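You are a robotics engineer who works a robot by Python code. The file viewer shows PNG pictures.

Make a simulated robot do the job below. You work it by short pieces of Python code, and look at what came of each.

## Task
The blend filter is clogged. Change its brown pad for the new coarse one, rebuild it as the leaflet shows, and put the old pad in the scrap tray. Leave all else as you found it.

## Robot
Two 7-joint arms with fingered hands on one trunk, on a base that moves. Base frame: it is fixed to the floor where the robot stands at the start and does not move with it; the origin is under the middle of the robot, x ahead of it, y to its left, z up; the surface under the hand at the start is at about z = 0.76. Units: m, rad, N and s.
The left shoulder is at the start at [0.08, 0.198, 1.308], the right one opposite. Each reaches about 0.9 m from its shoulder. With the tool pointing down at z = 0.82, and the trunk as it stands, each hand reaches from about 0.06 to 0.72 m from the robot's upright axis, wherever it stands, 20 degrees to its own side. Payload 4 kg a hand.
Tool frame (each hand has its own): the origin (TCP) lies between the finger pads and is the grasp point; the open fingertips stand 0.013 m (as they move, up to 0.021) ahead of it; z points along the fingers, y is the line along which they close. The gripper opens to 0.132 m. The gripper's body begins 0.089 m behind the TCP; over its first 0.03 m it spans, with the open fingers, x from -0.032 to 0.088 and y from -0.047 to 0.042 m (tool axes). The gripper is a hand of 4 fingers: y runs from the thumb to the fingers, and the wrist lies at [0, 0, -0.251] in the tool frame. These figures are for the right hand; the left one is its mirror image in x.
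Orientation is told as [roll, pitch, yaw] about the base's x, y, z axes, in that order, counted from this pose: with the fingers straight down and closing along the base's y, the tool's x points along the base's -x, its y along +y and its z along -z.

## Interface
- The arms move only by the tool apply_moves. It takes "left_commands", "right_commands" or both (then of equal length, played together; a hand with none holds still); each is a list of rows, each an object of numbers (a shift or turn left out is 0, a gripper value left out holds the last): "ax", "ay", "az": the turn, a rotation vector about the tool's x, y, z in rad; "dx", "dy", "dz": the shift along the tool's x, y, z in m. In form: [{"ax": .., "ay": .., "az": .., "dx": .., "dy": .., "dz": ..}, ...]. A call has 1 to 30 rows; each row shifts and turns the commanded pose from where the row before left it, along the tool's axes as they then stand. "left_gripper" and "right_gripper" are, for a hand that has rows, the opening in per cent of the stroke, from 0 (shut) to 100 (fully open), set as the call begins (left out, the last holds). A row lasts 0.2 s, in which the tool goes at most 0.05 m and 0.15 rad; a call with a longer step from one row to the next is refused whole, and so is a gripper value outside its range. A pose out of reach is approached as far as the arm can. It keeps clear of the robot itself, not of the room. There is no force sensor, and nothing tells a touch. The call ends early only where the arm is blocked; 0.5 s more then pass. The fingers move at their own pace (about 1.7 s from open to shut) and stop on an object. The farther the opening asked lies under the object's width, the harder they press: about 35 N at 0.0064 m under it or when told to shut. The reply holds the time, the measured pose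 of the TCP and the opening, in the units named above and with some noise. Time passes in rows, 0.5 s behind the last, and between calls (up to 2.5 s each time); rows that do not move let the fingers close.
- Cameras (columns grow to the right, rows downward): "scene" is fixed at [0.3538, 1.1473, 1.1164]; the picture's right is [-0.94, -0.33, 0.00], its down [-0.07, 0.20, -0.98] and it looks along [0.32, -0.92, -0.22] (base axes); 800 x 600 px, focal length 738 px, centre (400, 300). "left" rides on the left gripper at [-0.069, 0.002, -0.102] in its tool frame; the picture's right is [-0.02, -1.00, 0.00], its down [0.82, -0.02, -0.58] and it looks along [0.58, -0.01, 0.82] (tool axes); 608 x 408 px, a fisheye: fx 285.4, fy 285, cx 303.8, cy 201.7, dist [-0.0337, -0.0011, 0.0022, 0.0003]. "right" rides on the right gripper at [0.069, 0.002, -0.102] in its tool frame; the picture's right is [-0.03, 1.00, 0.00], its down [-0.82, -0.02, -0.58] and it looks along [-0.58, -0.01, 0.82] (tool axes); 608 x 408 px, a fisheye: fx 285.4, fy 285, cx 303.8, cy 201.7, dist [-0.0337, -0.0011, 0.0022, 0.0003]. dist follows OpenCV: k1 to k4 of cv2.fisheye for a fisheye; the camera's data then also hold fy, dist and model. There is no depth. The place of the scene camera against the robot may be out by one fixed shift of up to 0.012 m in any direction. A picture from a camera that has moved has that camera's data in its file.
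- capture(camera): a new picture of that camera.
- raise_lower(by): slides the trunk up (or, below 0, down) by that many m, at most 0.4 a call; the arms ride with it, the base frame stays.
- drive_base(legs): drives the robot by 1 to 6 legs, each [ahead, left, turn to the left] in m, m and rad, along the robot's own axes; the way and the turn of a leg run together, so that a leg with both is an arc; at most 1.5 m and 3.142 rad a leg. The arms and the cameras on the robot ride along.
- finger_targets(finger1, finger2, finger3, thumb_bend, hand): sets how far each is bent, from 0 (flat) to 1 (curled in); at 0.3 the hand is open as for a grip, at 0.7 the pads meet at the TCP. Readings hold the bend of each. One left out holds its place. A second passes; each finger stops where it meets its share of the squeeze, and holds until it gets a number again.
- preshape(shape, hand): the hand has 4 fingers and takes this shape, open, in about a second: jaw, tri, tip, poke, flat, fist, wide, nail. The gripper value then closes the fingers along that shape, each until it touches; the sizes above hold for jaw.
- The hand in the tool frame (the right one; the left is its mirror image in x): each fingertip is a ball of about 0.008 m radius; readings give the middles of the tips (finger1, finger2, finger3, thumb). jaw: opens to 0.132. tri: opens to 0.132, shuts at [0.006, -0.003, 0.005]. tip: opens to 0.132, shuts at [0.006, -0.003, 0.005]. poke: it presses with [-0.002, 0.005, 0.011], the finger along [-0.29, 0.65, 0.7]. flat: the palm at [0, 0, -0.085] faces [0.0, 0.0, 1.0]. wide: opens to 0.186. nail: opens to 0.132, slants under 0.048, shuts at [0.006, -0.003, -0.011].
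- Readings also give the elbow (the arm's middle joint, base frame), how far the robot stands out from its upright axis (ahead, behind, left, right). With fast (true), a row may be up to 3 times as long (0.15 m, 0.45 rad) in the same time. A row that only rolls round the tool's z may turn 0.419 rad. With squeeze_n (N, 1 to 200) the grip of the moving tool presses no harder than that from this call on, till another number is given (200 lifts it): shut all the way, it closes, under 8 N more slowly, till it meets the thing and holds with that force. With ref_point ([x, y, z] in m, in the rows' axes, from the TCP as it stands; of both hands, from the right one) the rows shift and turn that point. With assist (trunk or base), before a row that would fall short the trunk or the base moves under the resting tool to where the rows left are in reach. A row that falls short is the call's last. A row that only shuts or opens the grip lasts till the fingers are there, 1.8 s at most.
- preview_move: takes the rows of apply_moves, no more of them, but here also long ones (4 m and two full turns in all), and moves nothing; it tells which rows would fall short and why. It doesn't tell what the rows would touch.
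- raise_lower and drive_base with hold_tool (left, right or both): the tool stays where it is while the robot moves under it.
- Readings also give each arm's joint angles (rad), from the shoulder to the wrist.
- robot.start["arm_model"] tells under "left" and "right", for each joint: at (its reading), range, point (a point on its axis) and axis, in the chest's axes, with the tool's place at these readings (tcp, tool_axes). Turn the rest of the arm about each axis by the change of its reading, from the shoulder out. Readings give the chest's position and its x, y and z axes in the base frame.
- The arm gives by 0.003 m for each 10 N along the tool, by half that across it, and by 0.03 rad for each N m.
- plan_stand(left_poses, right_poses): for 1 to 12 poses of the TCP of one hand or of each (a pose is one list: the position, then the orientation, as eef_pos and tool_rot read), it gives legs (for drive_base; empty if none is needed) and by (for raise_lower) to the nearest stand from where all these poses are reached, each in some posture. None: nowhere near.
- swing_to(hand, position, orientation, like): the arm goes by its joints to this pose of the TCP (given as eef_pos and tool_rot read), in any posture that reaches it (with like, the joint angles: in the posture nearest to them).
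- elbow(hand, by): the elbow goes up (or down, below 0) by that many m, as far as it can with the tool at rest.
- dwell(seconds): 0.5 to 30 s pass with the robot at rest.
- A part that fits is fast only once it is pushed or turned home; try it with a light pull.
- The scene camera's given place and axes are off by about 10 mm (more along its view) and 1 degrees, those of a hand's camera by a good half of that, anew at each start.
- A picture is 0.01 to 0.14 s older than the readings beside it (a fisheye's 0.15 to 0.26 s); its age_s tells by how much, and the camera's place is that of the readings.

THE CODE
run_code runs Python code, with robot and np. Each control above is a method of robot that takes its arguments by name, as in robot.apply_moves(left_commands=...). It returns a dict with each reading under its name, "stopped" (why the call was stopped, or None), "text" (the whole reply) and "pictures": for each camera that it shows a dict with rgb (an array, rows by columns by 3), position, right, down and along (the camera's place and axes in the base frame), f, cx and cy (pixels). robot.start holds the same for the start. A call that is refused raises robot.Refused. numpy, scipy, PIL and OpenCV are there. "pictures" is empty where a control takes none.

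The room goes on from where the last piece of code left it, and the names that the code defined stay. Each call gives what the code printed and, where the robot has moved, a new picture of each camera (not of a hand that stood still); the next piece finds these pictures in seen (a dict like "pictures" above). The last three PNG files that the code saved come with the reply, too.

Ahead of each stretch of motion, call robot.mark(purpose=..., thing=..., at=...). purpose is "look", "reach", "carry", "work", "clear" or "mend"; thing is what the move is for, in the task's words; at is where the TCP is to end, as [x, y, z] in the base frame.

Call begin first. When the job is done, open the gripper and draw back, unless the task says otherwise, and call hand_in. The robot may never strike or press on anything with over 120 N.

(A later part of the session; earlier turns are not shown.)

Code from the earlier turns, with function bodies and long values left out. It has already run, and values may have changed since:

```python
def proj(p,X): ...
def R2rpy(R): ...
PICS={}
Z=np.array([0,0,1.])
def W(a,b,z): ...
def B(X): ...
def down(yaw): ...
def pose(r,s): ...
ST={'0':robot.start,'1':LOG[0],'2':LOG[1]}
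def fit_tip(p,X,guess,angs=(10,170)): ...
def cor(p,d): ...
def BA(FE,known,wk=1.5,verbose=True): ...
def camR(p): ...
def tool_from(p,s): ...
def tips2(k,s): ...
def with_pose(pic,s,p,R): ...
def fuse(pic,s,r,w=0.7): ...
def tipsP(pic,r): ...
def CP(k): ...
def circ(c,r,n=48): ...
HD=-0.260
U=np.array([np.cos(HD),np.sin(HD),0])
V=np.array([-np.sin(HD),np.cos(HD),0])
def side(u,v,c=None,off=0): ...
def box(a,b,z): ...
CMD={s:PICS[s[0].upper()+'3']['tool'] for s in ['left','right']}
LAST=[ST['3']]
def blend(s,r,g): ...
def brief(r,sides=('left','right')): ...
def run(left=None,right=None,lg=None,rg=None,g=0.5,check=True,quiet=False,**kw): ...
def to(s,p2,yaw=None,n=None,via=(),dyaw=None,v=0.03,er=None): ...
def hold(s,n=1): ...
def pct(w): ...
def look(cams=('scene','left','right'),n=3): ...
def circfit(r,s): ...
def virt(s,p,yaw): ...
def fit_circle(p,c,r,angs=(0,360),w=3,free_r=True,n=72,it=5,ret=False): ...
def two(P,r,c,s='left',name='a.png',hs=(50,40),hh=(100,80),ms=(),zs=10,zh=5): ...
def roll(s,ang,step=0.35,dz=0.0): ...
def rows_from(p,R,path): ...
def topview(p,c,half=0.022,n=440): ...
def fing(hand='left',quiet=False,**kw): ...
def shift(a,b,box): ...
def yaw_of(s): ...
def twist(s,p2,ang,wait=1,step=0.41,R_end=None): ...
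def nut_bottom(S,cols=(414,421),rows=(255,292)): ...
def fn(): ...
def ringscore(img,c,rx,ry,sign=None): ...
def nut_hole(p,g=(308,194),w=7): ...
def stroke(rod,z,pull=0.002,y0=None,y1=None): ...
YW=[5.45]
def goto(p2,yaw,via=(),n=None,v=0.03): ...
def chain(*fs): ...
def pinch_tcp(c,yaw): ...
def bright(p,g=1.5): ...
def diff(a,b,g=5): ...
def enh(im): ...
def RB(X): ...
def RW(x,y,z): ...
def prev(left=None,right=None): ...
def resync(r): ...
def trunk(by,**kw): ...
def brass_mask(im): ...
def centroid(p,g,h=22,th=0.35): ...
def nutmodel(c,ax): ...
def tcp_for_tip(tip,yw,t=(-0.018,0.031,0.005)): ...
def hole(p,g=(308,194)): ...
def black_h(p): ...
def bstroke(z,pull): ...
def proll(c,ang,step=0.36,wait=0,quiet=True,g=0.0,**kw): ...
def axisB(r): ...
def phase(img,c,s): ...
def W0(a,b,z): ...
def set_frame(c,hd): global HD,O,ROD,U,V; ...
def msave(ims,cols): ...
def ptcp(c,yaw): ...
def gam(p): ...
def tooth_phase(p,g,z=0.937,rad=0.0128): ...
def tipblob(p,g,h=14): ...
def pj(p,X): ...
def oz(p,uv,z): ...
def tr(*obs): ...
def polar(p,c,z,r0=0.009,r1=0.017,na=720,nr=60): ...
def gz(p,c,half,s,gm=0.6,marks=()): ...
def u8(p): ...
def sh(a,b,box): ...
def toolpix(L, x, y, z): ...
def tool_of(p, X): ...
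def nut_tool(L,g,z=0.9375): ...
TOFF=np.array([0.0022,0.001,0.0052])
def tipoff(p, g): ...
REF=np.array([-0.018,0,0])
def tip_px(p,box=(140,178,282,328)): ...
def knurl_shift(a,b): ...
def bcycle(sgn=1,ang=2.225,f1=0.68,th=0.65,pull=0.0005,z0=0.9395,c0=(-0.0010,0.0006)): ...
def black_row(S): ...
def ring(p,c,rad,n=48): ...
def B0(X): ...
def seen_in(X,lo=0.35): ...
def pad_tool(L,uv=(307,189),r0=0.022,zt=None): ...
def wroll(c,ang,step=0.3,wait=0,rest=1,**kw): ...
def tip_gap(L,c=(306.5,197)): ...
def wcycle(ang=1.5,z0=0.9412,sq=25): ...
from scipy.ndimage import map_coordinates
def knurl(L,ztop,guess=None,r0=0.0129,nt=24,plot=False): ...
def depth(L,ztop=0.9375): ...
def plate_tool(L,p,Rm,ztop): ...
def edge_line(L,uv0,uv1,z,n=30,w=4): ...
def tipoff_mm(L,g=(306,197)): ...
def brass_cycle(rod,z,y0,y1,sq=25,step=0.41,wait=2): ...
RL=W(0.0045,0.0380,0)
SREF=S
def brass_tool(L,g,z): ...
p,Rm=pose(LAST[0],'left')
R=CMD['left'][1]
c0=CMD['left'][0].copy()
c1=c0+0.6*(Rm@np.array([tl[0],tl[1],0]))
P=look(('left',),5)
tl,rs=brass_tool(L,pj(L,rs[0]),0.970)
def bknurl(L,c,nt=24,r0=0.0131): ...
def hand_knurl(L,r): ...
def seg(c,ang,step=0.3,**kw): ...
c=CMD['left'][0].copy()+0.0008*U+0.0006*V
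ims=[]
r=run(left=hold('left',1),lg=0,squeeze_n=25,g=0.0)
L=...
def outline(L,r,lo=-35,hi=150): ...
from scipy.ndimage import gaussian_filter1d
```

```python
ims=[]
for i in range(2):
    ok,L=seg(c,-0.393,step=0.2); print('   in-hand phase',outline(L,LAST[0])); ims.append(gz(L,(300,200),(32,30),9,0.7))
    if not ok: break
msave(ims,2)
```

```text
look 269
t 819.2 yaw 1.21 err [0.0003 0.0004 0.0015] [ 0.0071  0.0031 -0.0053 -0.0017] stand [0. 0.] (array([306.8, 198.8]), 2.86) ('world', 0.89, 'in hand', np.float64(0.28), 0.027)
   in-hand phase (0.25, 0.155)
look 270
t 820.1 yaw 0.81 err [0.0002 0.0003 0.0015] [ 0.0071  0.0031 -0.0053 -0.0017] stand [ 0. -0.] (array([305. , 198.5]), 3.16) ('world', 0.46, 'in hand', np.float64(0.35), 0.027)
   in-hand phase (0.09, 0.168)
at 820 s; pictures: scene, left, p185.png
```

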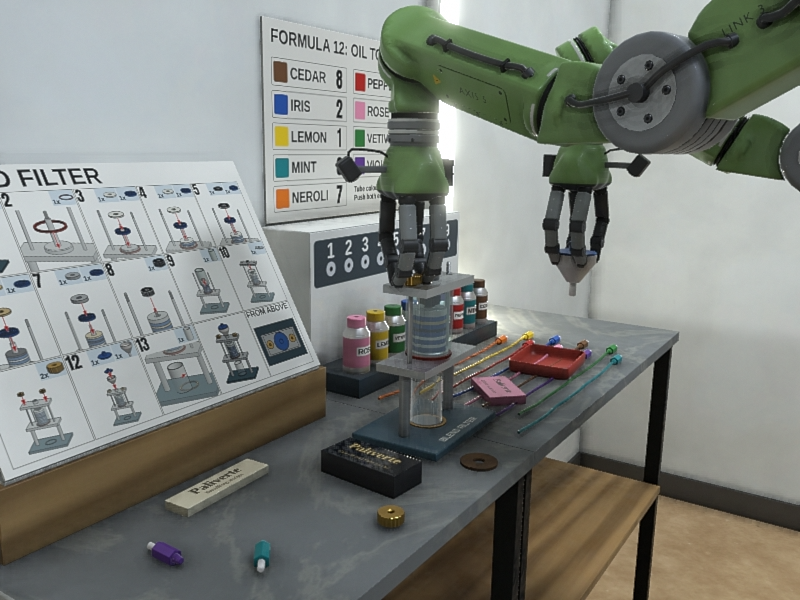

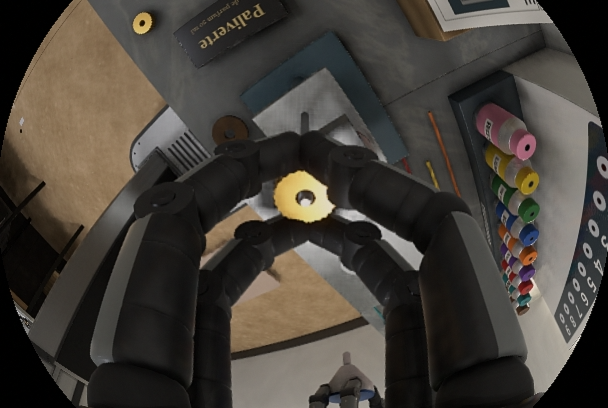

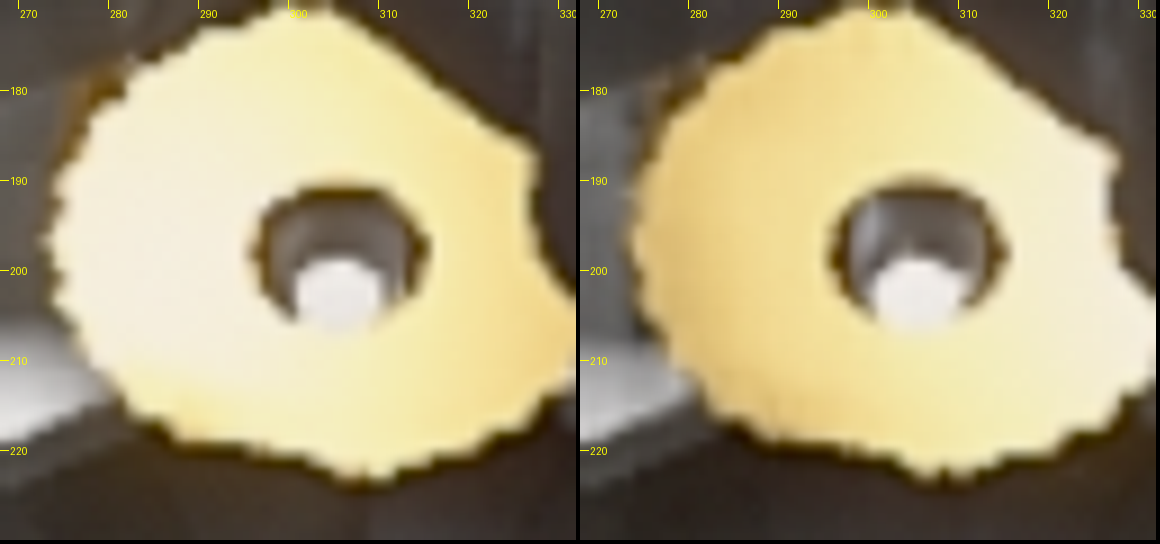

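```python
ims=[]
for i in range(2):
    path=[(c,down(HD+YW[0]-0.065)),(c,down(HD+YW[0]-0.13)),(c,down(HD+YW[0]-0.13))]; YW[0]-=0.13
    r=run(left=path,g=0.0,quiet=True); P=look(('scene','left'),4); L=P['L']
    print(round(R2rpy(pose(r,'left')[1])[2]-HD,3),'in-hand phase',outline(L,r),tipoff_mm(L),sh(SREF,P['S'],(375,355,470,445))); ims.append(gz(L,(300,200),(32,30),9,0.7))
msave(ims,2)
```

```text
look 271
0.684 in-hand phase (0.05, 0.118) (array([307. , 198.8]), 3.31) [-0. -0.]
look 272
0.556 in-hand phase (0.9, 0.149) (array([309.2, 198.5]), 3.16) [-0. -0.]
at 822 s; pictures: scene, left, p186.png
```

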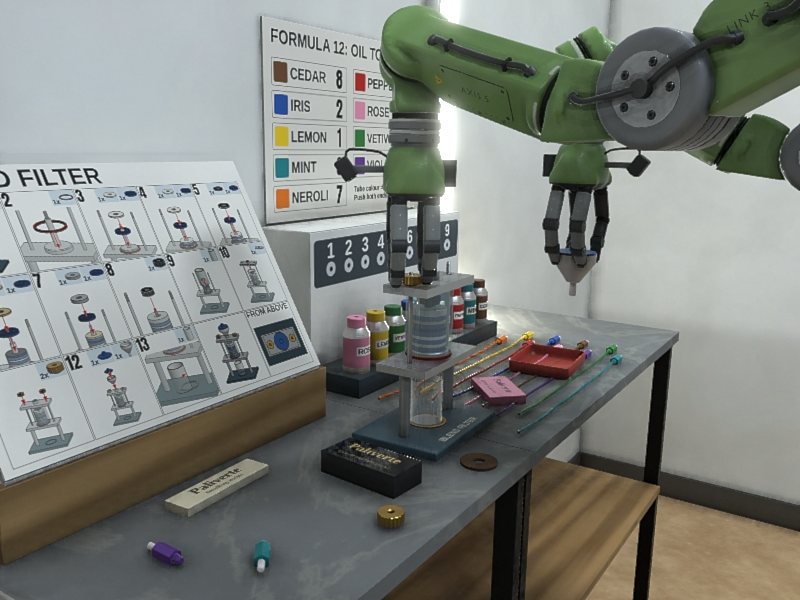

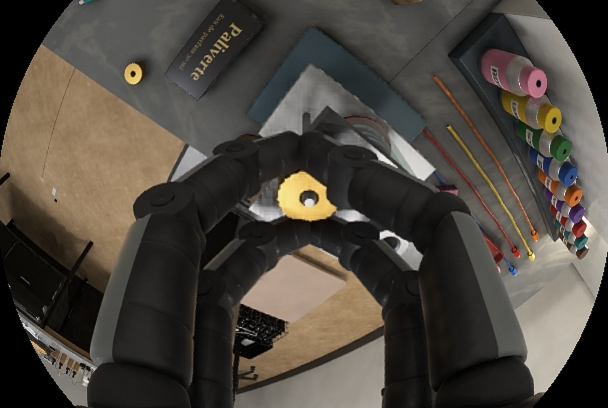

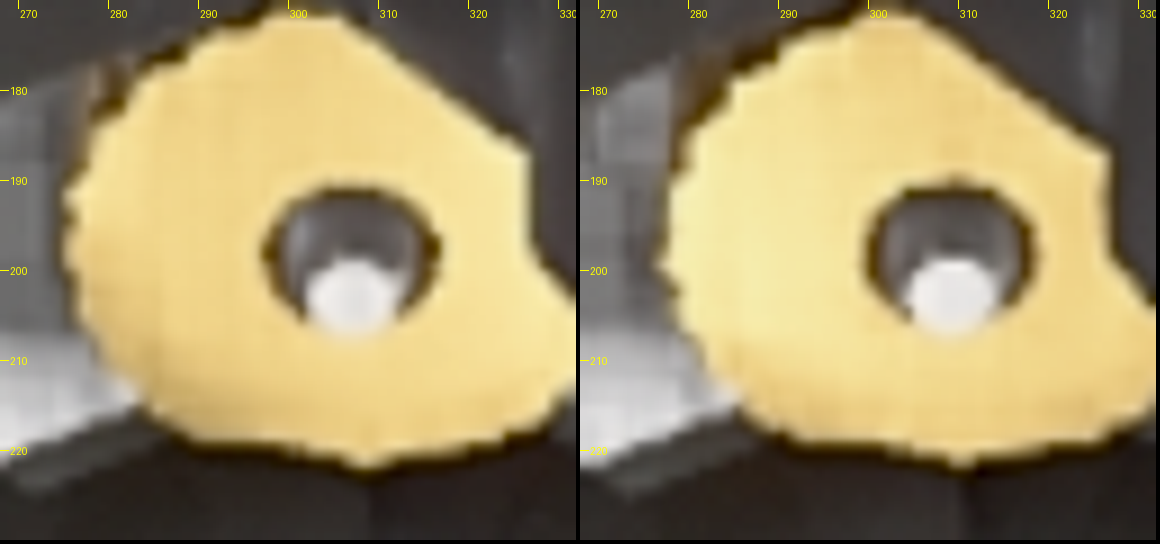

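```python
def small_steps(c,n,ang=0.13,lim=6.0):
    ims=[]
    for i in range(n):
        path=[(c,down(HD+YW[0]-ang/2)),(c,down(HD+YW[0]-ang)),(c,down(HD+YW[0]-ang))]; YW[0]-=ang
        r=run(left=path,g=0.0,quiet=True); P=look(('scene','left'),4); L=P['L']
        h,o=tipoff_mm(L,(309,197)); st=sh(SREF,P['S'],(375,355,470,445)); e=B(r['left_eef_pos'])-B(c)
        print(round(YW[0],3),'in-hand phase',outline(L,r),h,o,st,e.round(4),np.array(r['left_fingertips'])[:,1]); ims.append(gz(L,(306,198),(36,30),6,0.7))
        if abs(h[0]-307)>lim or abs(h[1]-198)>lim or np.abs(st).max()>0.2 or np.hypot(e[0],e[1])>0.004: break
    return ims
ims=small_steps(c,4)
msave(ims,4)
```

```text
look 273
0.424 in-hand phase (0.95, 0.157) [310.8 198.5] 3.31 [ 0.   -0.01] [0.     0.003  0.0011] [ 0.0082  0.0019 -0.0042 -0.0015]
look 274
0.294 in-hand phase (0.0, 0.127) [312.  198.5] 3.31 [ 0.   -0.01] [0.0001 0.0031 0.001 ] [ 0.0083  0.0019 -0.0042 -0.0015]
look 275
0.164 in-hand phase (0.02, 0.114) [313.  198.5] 3.46 [ 0.   -0.01] [-0.0004  0.0033  0.0007] [ 0.0083  0.0003 -0.0046  0.0003]
look 276
0.034 in-hand phase (0.91, 0.129) [316.  198.5] 3.31 [ 0.   -0.01] [0.0001 0.0047 0.0001] [ 0.0104  0.0003 -0.0051  0.0003]
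at 825 s; pictures: scene, left, p187.png
```

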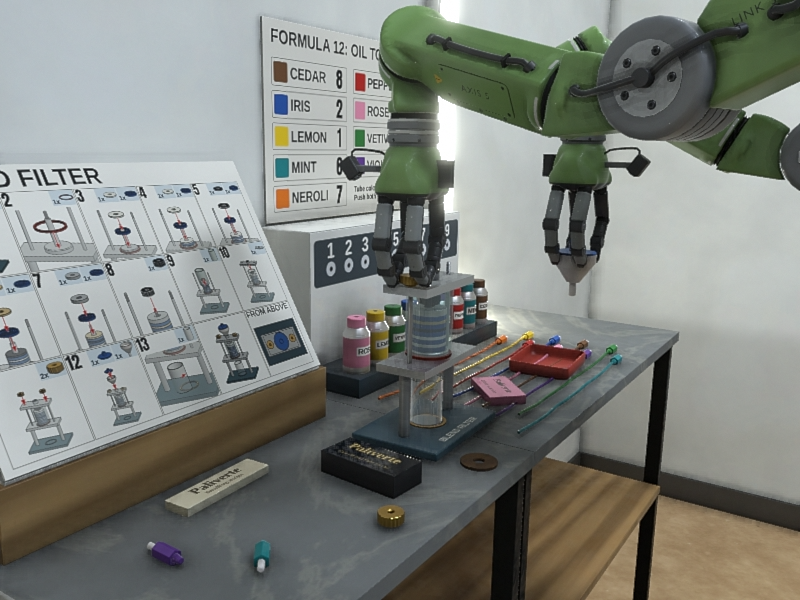

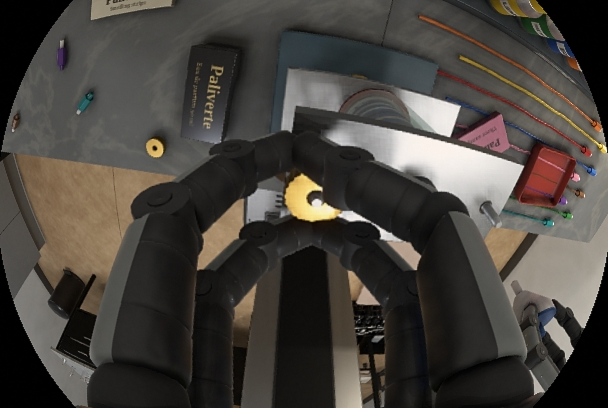

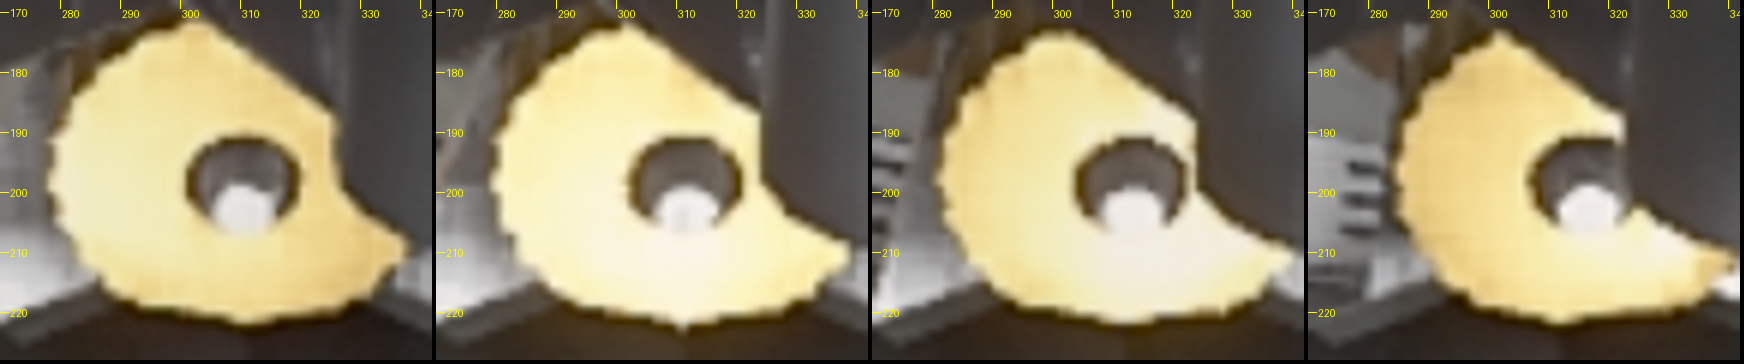

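```python
cN=CMD['left'][0].copy(); print(B(cN))
cN=W(0.0036,0.0385,0.9730)
r=wroll(cN,3.95-YW[0],step=0.41,wait=3,rest=1,lg=pct(0.021))
P=look(('scene','left'),3); L=P['L']; print(sh(SREF,P['S'],(375,355,470,445)))
tl,rs=brass_tool(L,(307,197),0.9705); print(tl.round(4),B(rs[0]).round(4),rs[1:],tipoff_mm(L),outline(L,r))
msave([gz(L,(306,190),(70,60),6,0.8,marks=[np.array(ring(L,rs[0],rs[1]))])],1)
```

```text
[0.00356981 0.03725511 0.97      ]
t 828.9 stopped None
left B [0.0055 0.0415 0.9736] err [0.0019 0.003  0.0006] tilt [-0.004 -0.002] yaw -2.332 roterr [0.002 0.004 0.001] w 0.0209 j [-0.234, 0.216, 0.351, 1.442, 1.997, 2.693, 1.562]
   tips [[-0.0175, 0.0186, 0.005], [0.0182, 0.0178, 0.0046], [0.0177, -0.0187, 0.0045], [-0.0199, -0.0178, 0.0051]] [0.63, 0.64, 0.64, 0.63]
look 277
[-0.01 -0.  ]
[-0.0028  0.      0.0028] [0.0034 0.0403 0.9705] (np.float64(0.013025011778389264), 0.3475751601683973) (array([307.2, 190. ]), -4.06) (0.18, 0.173)
at 829 s; pictures: scene, left, p188.png
```

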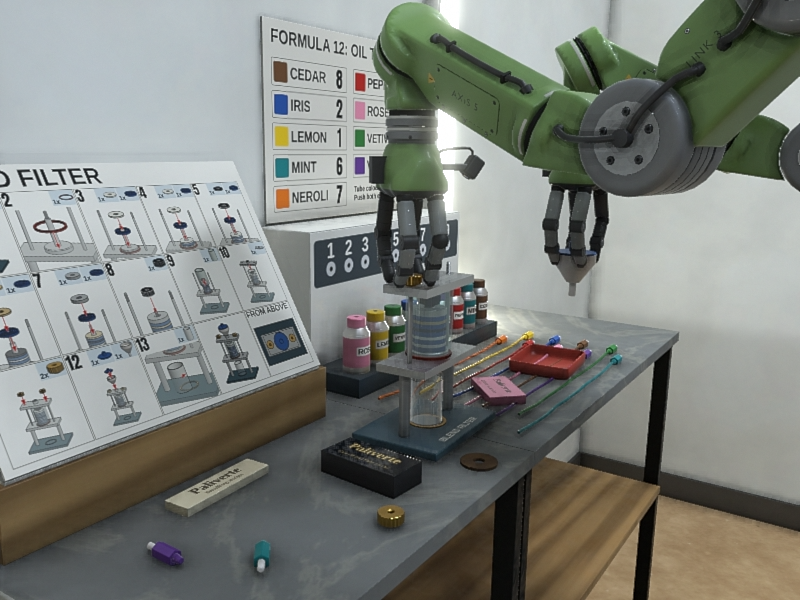

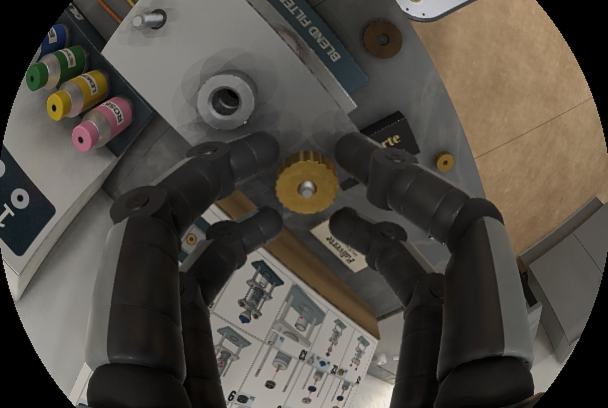

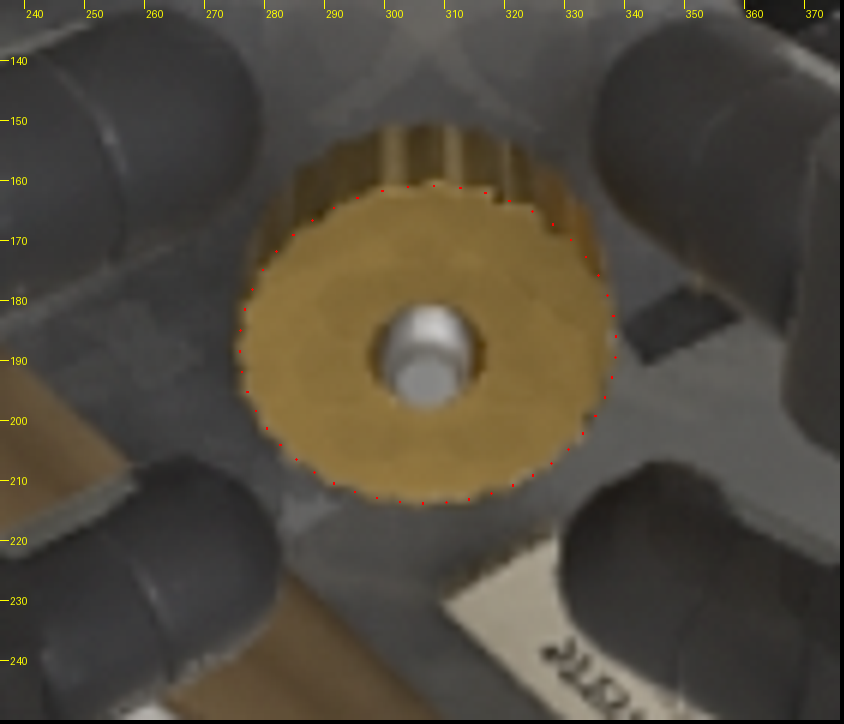

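```python
p,Rm=pose(LAST[0],'left'); R=CMD['left'][1]; c0=CMD['left'][0].copy()
goal=p+Rm@np.array([tl[0]+0.018,tl[1],0]); goal[2]=0.9712
c1=goal-0.0008*U-0.0012*V
robot.mark(purpose="work", thing="brass nut", at=[float(v) for v in c1])
r=run(left=[(c0,R)]*2+[(c0+(c1-c0)*k,R) for k in (0.4,0.8,1,1,1)],lg=pct(0.036),g=0.0)
P=look(('scene','left'),3); L=P['L']; print(sh(SREF,P['S'],(375,355,470,445)))
tl,rs=brass_tool(L,(307,157),0.9705); print(tl.round(4),B(rs[0]).round(4),rs[1:])
def wknurl(L,c,r0=0.0131):
    rs=fit_circle(L,c,r0,w=3); c=rs[0]
    d=np.array(L['position'])-c; a0=np.arctan2(d@V,d@U)
    t=a0+np.pi+np.radians(np.arange(-62,62,1.0)); D=np.cos(t)[:,None]*U+np.sin(t)[:,None]*V
    rgb=np.asarray(L['rgb'],float); res=[]
    for img in (rgb.mean(2),rgb[...,0]-rgb[...,2]):
        rad=np.linspace(r0-0.0015,r0+0.0015,61)
        prof=np.array([map_coordinates(img,proj(L,c+D*q)[:,::-1].T-0.5,order=3) for q in rad])
        ins=prof[:6].mean(0); out=prof[-6:].mean(0)
        fr=np.clip((prof-out)/(ins-out+1e-6),0,1).mean(0); rr=fr*0.003; w=np.clip(np.abs(ins-out)/25,0,1)**2+1e-6
        v=np.clip(rr-gaussian_filter1d(rr*w,9)/gaussian_filter1d(w,9),-0.0004,0.0004)
        f=(v*w*np.exp(-1j*24*t)).sum()/w.sum()*2; res+=[round(float((-np.angle(f)/(2*np.pi))%1),2),round(float(abs(f))*1000,2)]
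    return res,(tool_of(L,c)+TOFF).round(4)
print(wknurl(L,rs[0]),wknurl(CP('L277'),rs[0]))
msave([gz(L,(306,160),(70,60),6,0.8,marks=[np.array(ring(L,rs[0],rs[1]))])],1)
```

```text
t 830.8 stopped None
left B [0.0174 0.0516 0.9724] err [0.0022 0.0003 0.0012] tilt [-0.004 -0.003] yaw -2.335 roterr [ 0.001  0.005 -0.002] w 0.0362 j [-0.197, 0.25, 0.326, 1.419, 2.03, 2.658, 1.553]
   tips [[-0.0175, 0.0253, 0.0049], [0.0176, 0.0263, 0.0054], [0.0177, -0.0262, 0.0052], [-0.0188, -0.0262, 0.0053]] [0.6, 0.59, 0.59, 0.59]
look 278
[-0.02  0.  ]
[-0.02    0.0007  0.0014] [0.0039 0.0382 0.9705] (np.float64(0.013123360431230255), 0.38345353297000484)
([0.97, 0.15, 0.97, 0.15], array([-0.02  ,  0.0007,  0.0014])) ([0.94, 0.23, 0.93, 0.11], array([-0.0028,  0.    ,  0.0028]))
at 831 s; pictures: scene, left, p189.png
```

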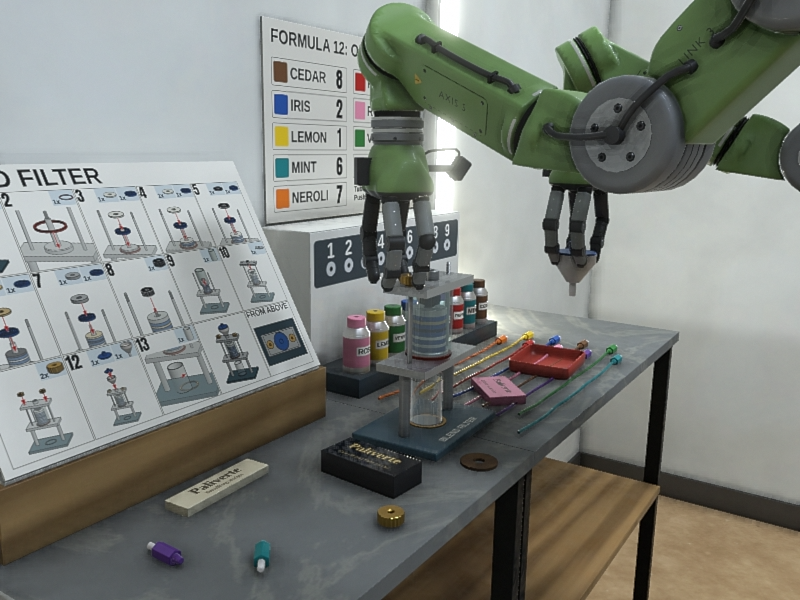

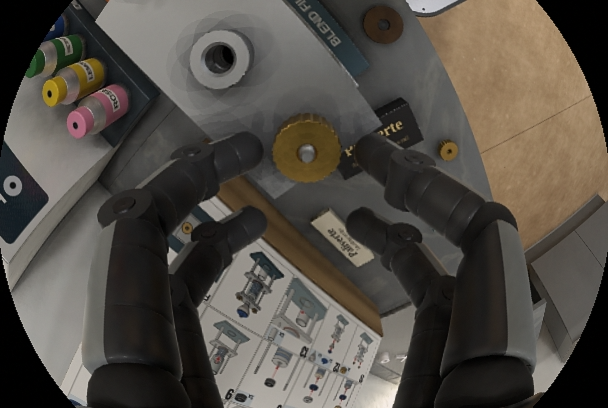

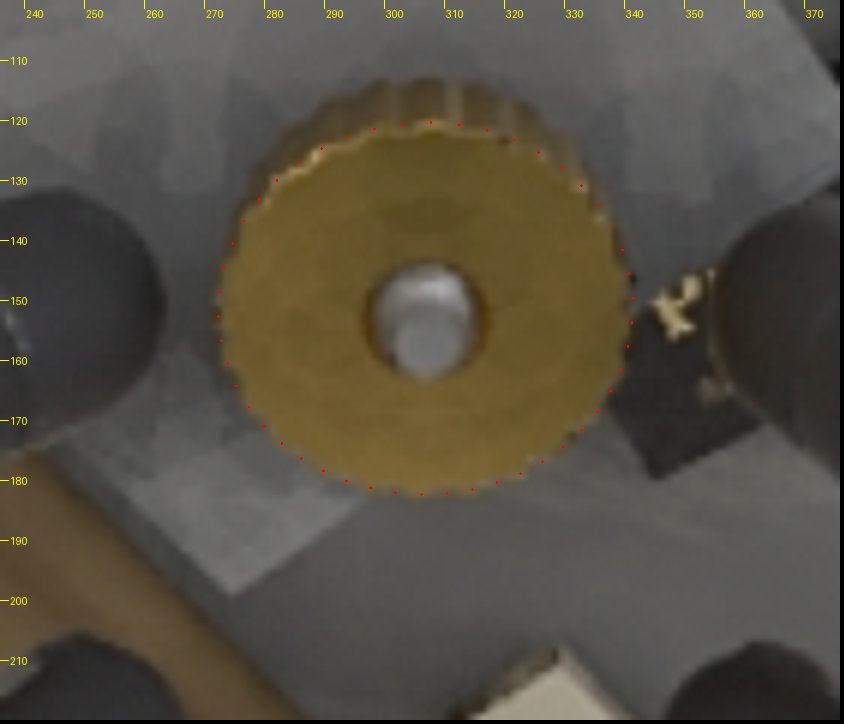

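```python
def pinch_steps(cn,n,ang=0.14,xmax=-0.0135):
    ims=[]; a_=CMD['left'][0]+CMD['left'][1]@REF
    for i in range(n):
        r=proll(a_,-ang,step=ang/2+1e-6)
        P=look(('scene','left'),4); L=P['L']; st=sh(SREF,P['S'],(375,355,470,445)); k,t_=wknurl(L,cn)
        print(round(YW[0],2),k,t_,st,(axisB(r)-B(a_)).round(4),r['left_fingertips'][0][1],r['left_fingertips'][3][1]); ims.append(gz(L,(306,160),(45,45),5,0.8))
        if np.abs(st).max()>0.2 or t_[0]>xmax: break
    return ims
cn=rs[0].copy()
r=run(left=hold('left',4),lg=pct(0.011),squeeze_n=40,g=0.0)
P=look(('scene','left'),4); L=P['L']; st=sh(SREF,P['S'],(375,355,470,445)); print(wknurl(L,cn),st)
ims=[gz(L,(306,160),(45,45),5,0.8)]
if np.abs(st).max()<0.2: ims+=pinch_steps(cn,3)
msave(ims,4)
```

```text
t 832.2 stopped None
left B [0.0161 0.0527 0.9721] err [0.0009 0.0014 0.0009] tilt [-0.004 -0.002] yaw -2.335 roterr [ 0.002  0.004 -0.002] w 0.0194 j [-0.199, 0.248, 0.325, 1.421, 2.032, 2.653, 1.557]
   tips [[-0.0179, 0.0178, 0.0036], [0.0176, 0.0045, -0.0011], [0.0176, -0.0052, -0.0003], [-0.0191, -0.0164, 0.0044]] [0.65, 0.73, 0.73, 0.64]
look 279
([0.99, 0.18, 0.97, 0.15], array([-0.0196,  0.0008,  0.0011])) [-0.02  0.  ]
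look 280
3.81 [0.64, 0.23, 0.62, 0.14] [-0.0204  0.0013 -0.0001] [-0.01  0.01] [ 0.0014  0.0015 -0.0006] 0.0178 -0.0164
look 281
3.67 [0.02, 0.22, 0.03, 0.15] [-0.02    0.0009  0.0008] [-0.01  0.01] [0.0022 0.0019 0.0003] 0.0178 -0.0164
look 282
3.53 [0.52, 0.2, 0.51, 0.16] [-0.0204  0.001   0.0001] [-0.  0.] [ 0.0012  0.0009 -0.0003] 0.0178 -0.0164
at 835 s; pictures: scene, left, p190.png
```

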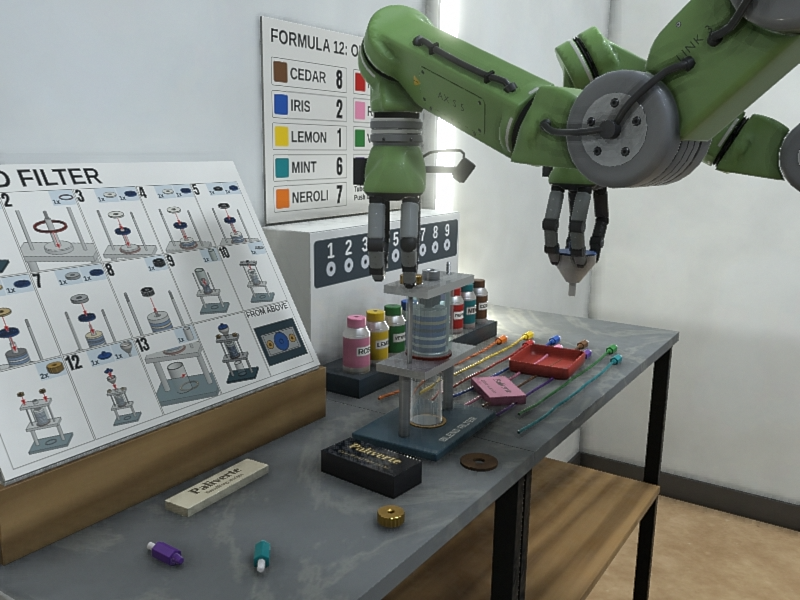

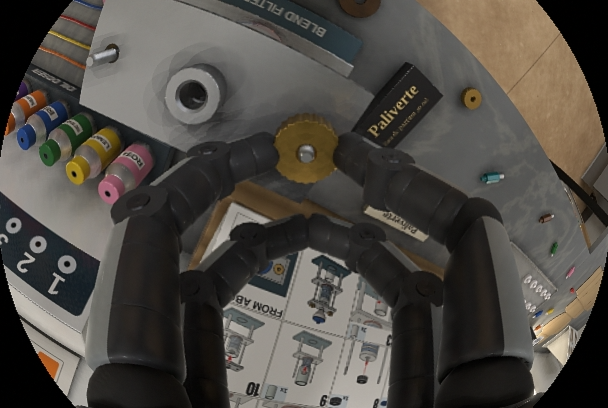

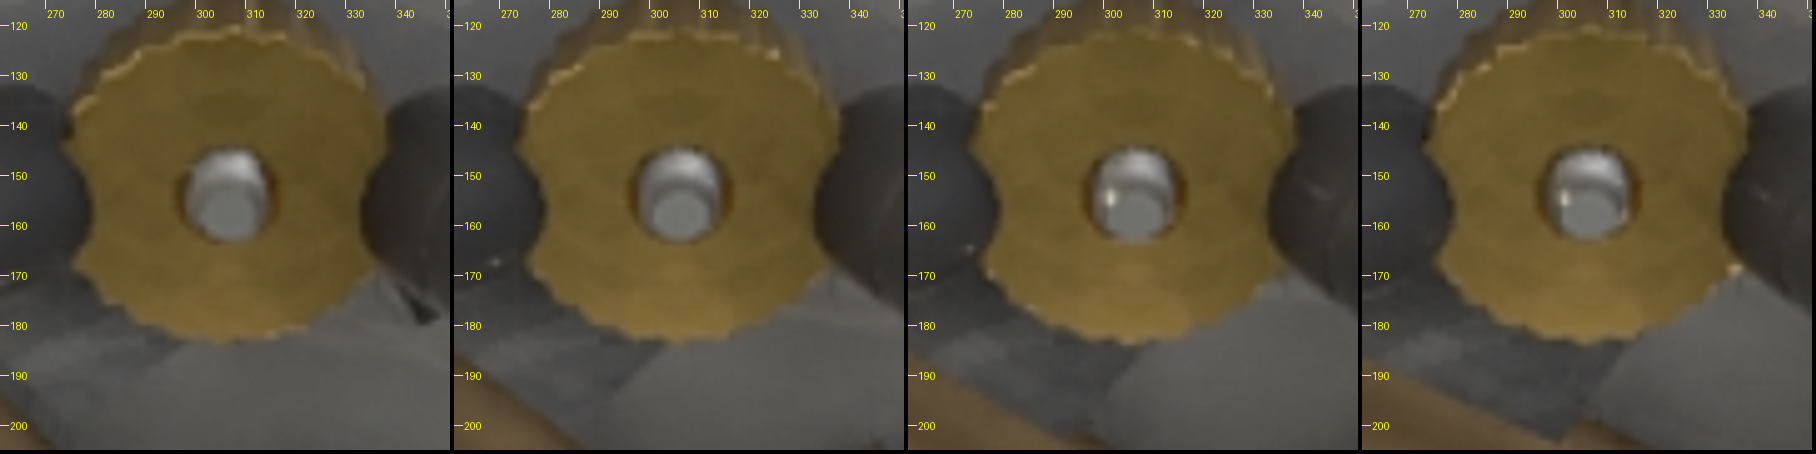

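```python
def pinch_until(cn,n,ang=0.14,xmax=-0.0135,ph=None):
    ims=[]; a_=CMD['left'][0]+CMD['left'][1]@REF; slow=0
    for i in range(n):
        r=proll(a_,-ang,step=0.148)
        P=look(('scene','left'),4); L=P['L']; st=sh(SREF,P['S'],(375,355,470,445)); k,t_=wknurl(L,cn)
        d=None if ph is None else round(-((ph-k[0]+0.2)%1-0.2),2); ph=k[0]
        print(round(YW[0],2),k,'moved',d,t_,st,(axisB(r)-B(a_)).round(4),r['left_fingertips'][0][1],r['left_fingertips'][3][1]); ims.append(gz(L,(306,160),(45,45),4,0.8))
        slow=slow+1 if (d is not None and d>-0.27) else 0
        if np.abs(st).max()>0.2 or t_[0]>xmax or t_[0]<-0.0235 or slow>=2: break
    return ims,ph
ims,ph=pinch_until(cn,6,ph=0.52)
msave(ims,6)
```

```text
look 283
3.39 [0.01, 0.17, 0.03, 0.15] moved -0.51 [-0.0197  0.0012  0.001 ] [-0.  0.] [0.002  0.0017 0.0009] 0.0178 -0.0164
look 284
3.25 [0.42, 0.22, 0.41, 0.14] moved -0.59 [-0.0198  0.0011  0.0007] [-0.01  0.01] [0.0014 0.     0.0007] 0.0178 -0.0164
look 285
3.11 [0.86, 0.23, 0.87, 0.15] moved -0.56 [-0.0197  0.0012  0.0011] [-0.01  0.01] [ 0.0029 -0.0002  0.0006] 0.0178 -0.0164
look 286
2.97 [0.35, 0.24, 0.35, 0.16] moved -0.51 [-0.02    0.0013  0.0005] [-0.01  0.01] [ 0.0011 -0.0004  0.    ] 0.0178 -0.0164
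look 287
2.83 [0.84, 0.28, 0.83, 0.15] moved -0.51 [-0.0194  0.0013  0.0012] [-0.    0.01] [0.0031 0.0002 0.001 ] 0.0178 -0.0164
look 288
2.69 [0.32, 0.28, 0.3, 0.17] moved -0.52 [-0.0199  0.0013  0.    ] [0.   0.01] [ 0.0014  0.0006 -0.0007] 0.0178 -0.0163
at 839 s; pictures: scene, left
```

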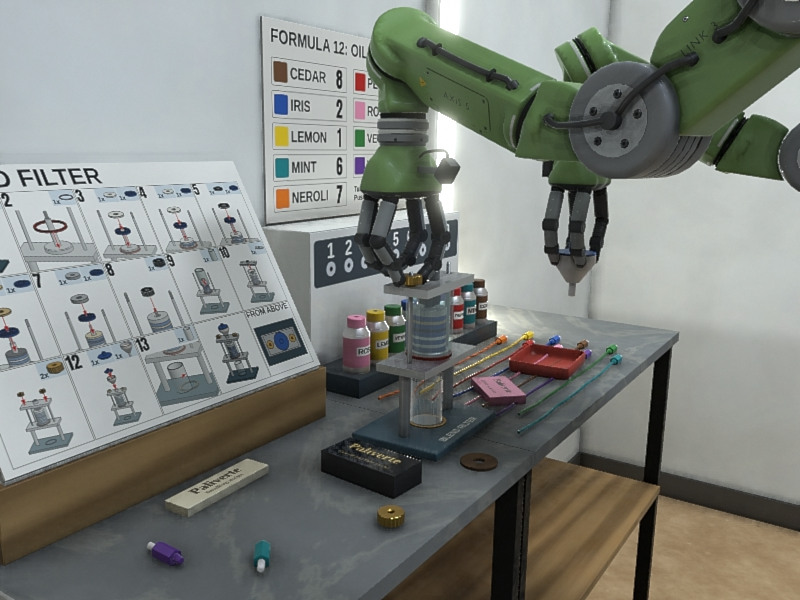

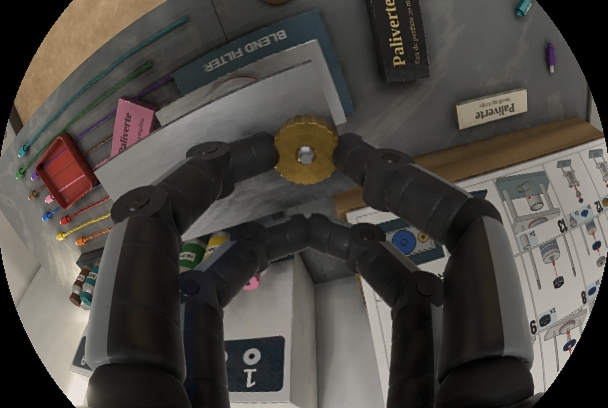

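```python
def bdepth(L,c,r0=0.0131):
    rs=fit_circle(L,c,r0,w=4); c=rs[0]
    d=np.array(L['position'])-c; a0=np.degrees(np.arctan2(d@V,d@U)); u=d[:2]/np.linalg.norm(d[:2]); tn=np.linalg.norm(d[:2])/d[2]
    rgb=np.asarray(L['rgb'],float); q=dict(L); g=np.clip((rgb[...,0]-rgb[...,2])/(rgb.mean(2)+10)*250,0,255); q['rgb']=np.repeat(g[...,None],3,2)
    ch,rh,eh=fit_circle(q,c,0.0039,angs=(a0-75,a0+75),w=2,free_r=False)
    # far edge of the rod's flat tip
    ct,rt,et=fit_circle(q,c+Z*0.0035,0.0021,angs=(a0+130,a0+230),w=2,free_r=False)
    co,ro,eo=fit_circle(q,c,r0,angs=(a0+140,a0+220),w=2,free_r=False)
    f=lambda cc:3.5-((ct-cc)[:2]@u)/tn*1000
    return round(float(f(c)),2),round(float(f(co)),2),round(float(f(ch)),2),round(float(tn),2)
for k in [277,278,279,280,281,282,283,284,285,286,287,288]:
    print(k,bdepth(CP('L%d'%k),cn))
for k,uv in [(8,(307.2,191.8)),(9,(311.5,197)),(264,(307.4,198.5)),(268,(306.5,198.2)),(272,(309.2,198.5))]:
    L_=CP('L%d'%k); print(k,bdepth(L_,oz(L_,uv,0.9705)))
S=look(('scene',),8)['S']
msave([gz(S,(430,282),(52,24),9,0.8),gz(CP('S262'),(430,282),(52,24),9,0.8),gz(CP('L279'),(306,155),(26,12),18,0.8),gz(CP('L288'),(306,155),(26,12),18,0.8)],2)
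```

```text
277 (3.68, 3.17, 3.24, 0.64)
278 (4.31, 4.31, 3.49, 0.47)
279 (3.65, 3.84, 3.36, 0.48)
280 (3.91, 3.71, 3.04, 0.48)
281 (4.4, 3.93, 3.65, 0.48)
282 (3.86, 3.43, 2.99, 0.48)
283 (3.71, 3.03, 3.27, 0.48)
284 (3.6, 2.92, 3.12, 0.48)
285 (3.9, 2.88, 3.15, 0.48)
286 (4.1, 3.23, 3.31, 0.48)
287 (4.45, 3.53, 3.79, 0.49)
288 (3.86, 3.55, 3.18, 0.49)
8 (2.88, 3.02, 1.9, 0.66)
9 (2.45, 2.39, 1.81, 0.69)
264 (3.19, 2.71, 2.81, 0.69)
268 (3.42, 2.44, 2.69, 0.68)
272 (3.53, 3.1, 2.06, 0.68)
look 289
at 839 s; pictures: p192.png
```

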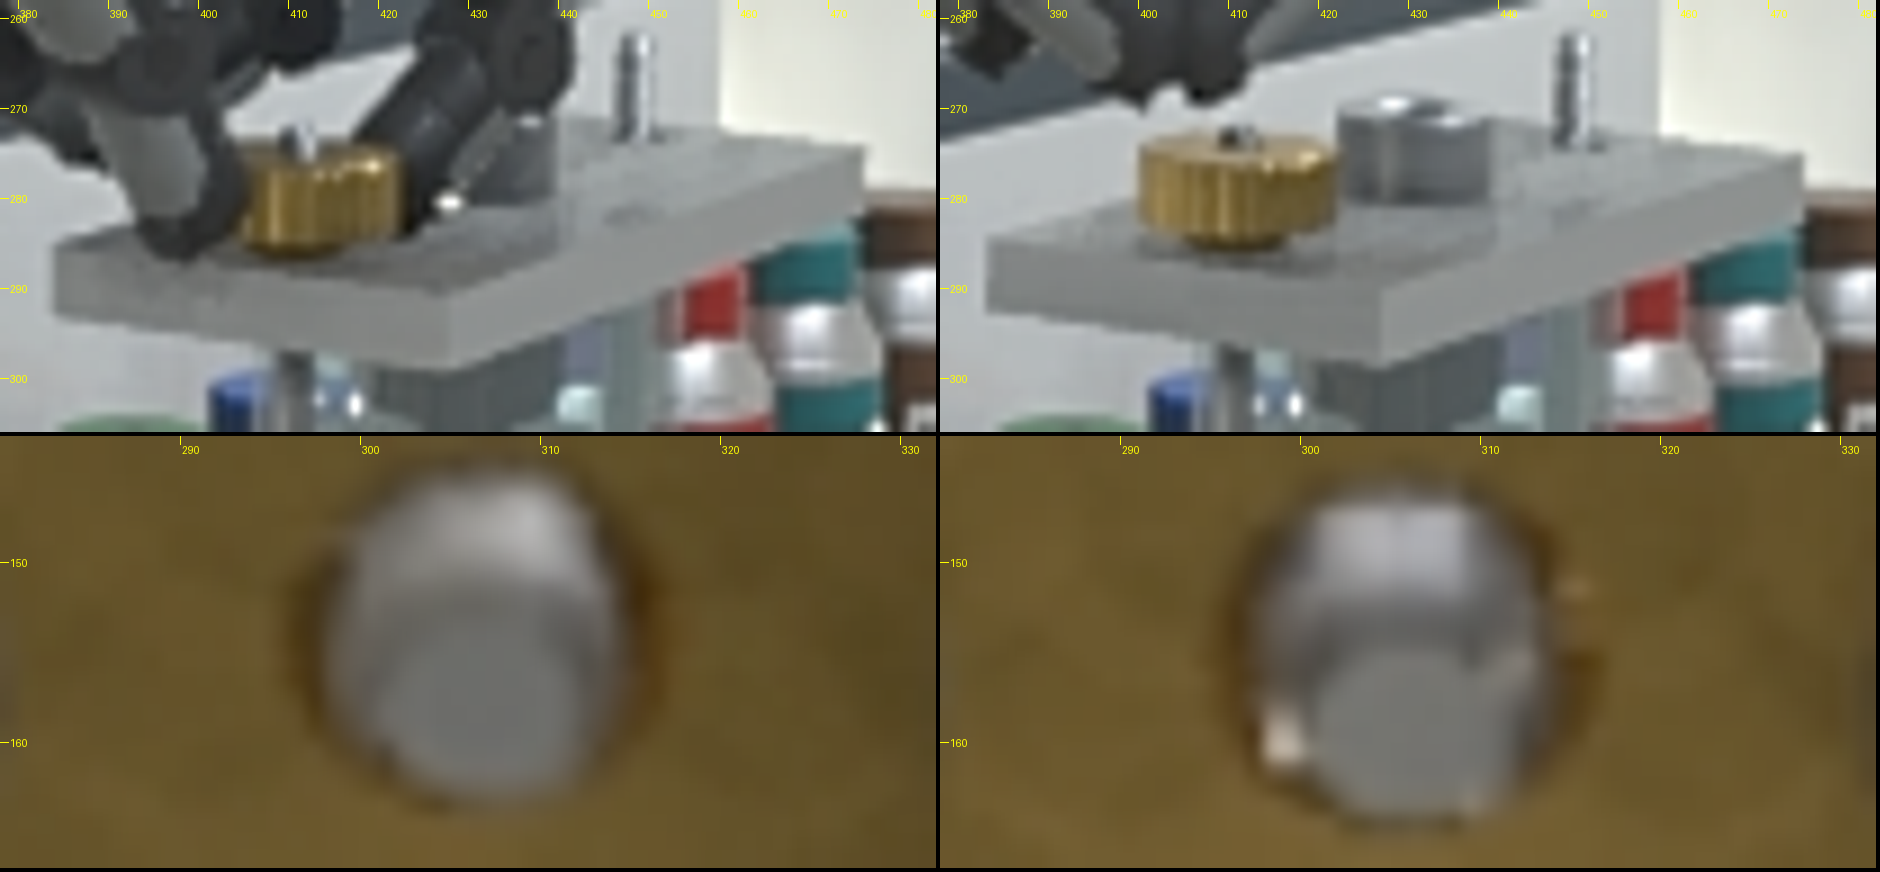

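```python
def edge_row(S,x0,x1,y0,y1):
    img=np.asarray(S['rgb'],float).mean(2)[y0:y1,x0:x1].mean(1); top=img[:2].mean(); bot=img[-2:].mean()
    return y0+np.clip((img-bot)/(top-bot),-0.3,1.3).sum()
ang={262:0,263:0,266:1.1,267:2.2,268:3.3,269:3.69,270:4.09,271:4.22,272:4.35,273:4.48,274:4.61,275:4.74,276:4.87,277:4.87,278:4.87,279:4.87}
for i,k in enumerate(range(280,289)): ang[k]=4.87+0.14*(i+1)
ang[289]=ang[288]
for k in ang:
    if 'S%d'%k in PICS:
        S_=CP('S%d'%k); print(k,round(ang[k],2),'far top edge',round(edge_row(S_,461,471,269,279),2),'far bottom',round(edge_row(S_,463,468,282,289),2),'near bottom',round(edge_row(S_,386,396,290,298),2),sh(CP('S262'),S_,(455,266,482,288)))
```

```text
262 0 far top edge 274.72 far bottom 285.95 near bottom 293.62 [-0.02 -0.03]
263 0 far top edge 274.69 far bottom 285.97 near bottom 293.58 [-0.02 -0.04]
266 1.1 far top edge 274.68 far bottom 286.02 near bottom 293.81 [-0.01 -0.02]
267 2.2 far top edge 274.41 far bottom 285.69 near bottom 294.15 [-0.1  -0.18]
268 3.3 far top edge 274.39 far bottom 285.66 near bottom 294.12 [-0.08 -0.22]
269 3.69 far top edge 274.73 far bottom 286.03 near bottom 293.71 [-0.01 -0.01]
270 4.09 far top edge 274.72 far bottom 286.01 near bottom 293.57 [ 0.02 -0.01]
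271 4.22 far top edge 274.53 far bottom 285.76 near bottom 293.55 [-0.01 -0.1 ]
272 4.35 far top edge 274.63 far bottom 285.92 near bottom 293.51 [ 0.   -0.05]
273 4.48 far top edge 274.62 far bottom 285.91 near bottom 293.48 [ 0.02 -0.05]
274 4.61 far top edge 274.61 far bottom 285.93 near bottom 293.44 [ 0.02 -0.06]
275 4.74 far top edge 274.6 far bottom 285.93 near bottom 293.43 [ 0.02 -0.07]
276 4.87 far top edge 274.58 far bottom 285.87 near bottom 293.52 [ 0.02 -0.09]
277 4.87 far top edge 274.39 far bottom 285.7 near bottom 293.85 [-0.03 -0.22]
278 4.87 far top edge 274.55 far bottom 285.69 near bottom 293.22 [-0.16 -0.12]
279 4.87 far top edge 274.54 far bottom 285.69 near bottom 293.98 [-0.21 -0.12]
280 5.01 far top edge 274.46 far bottom 285.67 near bottom 294.04 [-0.12 -0.16]
281 5.15 far top edge 274.48 far bottom 285.89 near bottom 293.95 [ 0.03 -0.13]
282 5.29 far top edge 274.47 far bottom 285.82 near bottom 293.97 [ 0.02 -0.14]
283 5.43 far top edge 274.43 far bottom 285.73 near bottom 294.03 [ 0.03 -0.17]
284 5.57 far top edge 274.36 far bottom 285.69 near bottom 294.06 [ 0.01 -0.22]
285 5.71 far top edge 274.24 far bottom 285.69 near bottom 294.15 [ 0.02 -0.26]
286 5.85 far top edge 274.17 far bottom 285.69 near bottom 294.17 [ 0.03 -0.3 ]
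287 5.99 far top edge 274.05 far bottom 285.63 near bottom 294.11 [ 0.02 -0.35]
288 6.13 far top edge 273.98 far bottom 285.53 near bottom 294.15 [ 0.02 -0.42]
289 6.13 far top edge 273.98 far bottom 285.53 near bottom 294.16 [ 0.03 -0.43]
at 839 s; pictures: none, as the robot has not moved
```

```python
robot.mark(purpose="mend", thing="brass nut", at=[float(v) for v in ptcp(cn,3.6)])
a_=CMD['left'][0]+CMD['left'][1]@REF
r=proll(a_,0.95,step=0.14)
P=look(('scene','left'),6); S=P['S']; L=P['L']
print(YW[0],wknurl(L,cn),round(edge_row(S,461,471,269,279),2),sh(SREF,S,(375,355,470,445)))
r=run(left=hold('left',4),lg=pct(0.036),g=0.0)
P=look(('scene','left'),6); S=P['S']; L=P['L']; KL=wknurl(L,cn)
print(KL,round(edge_row(S,461,471,269,279),2),sh(SREF,S,(375,355,470,445)))
msave([gz(S,(430,282),(52,24),9,0.8),gz(L,(306,160),(104,48),4,0.8)],2)
```

```text
look 290
3.639999999999999 ([0.87, 0.22, 0.82, 0.14], array([-0.0198,  0.0011,  0.0004])) 274.5 [-0.01  0.01]
t 842.6 stopped None
left B [0.0201 0.0468 0.9728] err [ 0.0015 -0.      0.0016] tilt [ 0.004 -0.005] yaw -2.64 roterr [-0.005  0.003  0.003] w 0.0356 j [-0.202, 0.244, 0.36, 1.381, 2.063, 2.623, 1.285]
   tips [[-0.0182, 0.0288, 0.006], [0.0178, 0.0261, 0.0045], [0.0172, -0.0249, 0.0051], [-0.0181, -0.0263, 0.0054]] [0.57, 0.59, 0.6, 0.6]
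look 291
([0.68, 0.21, 0.83, 0.17], array([-0.0195,  0.0012,  0.0023])) 274.56 [-0.01  0.  ]
at 843 s; pictures: scene, left, p193.png
```

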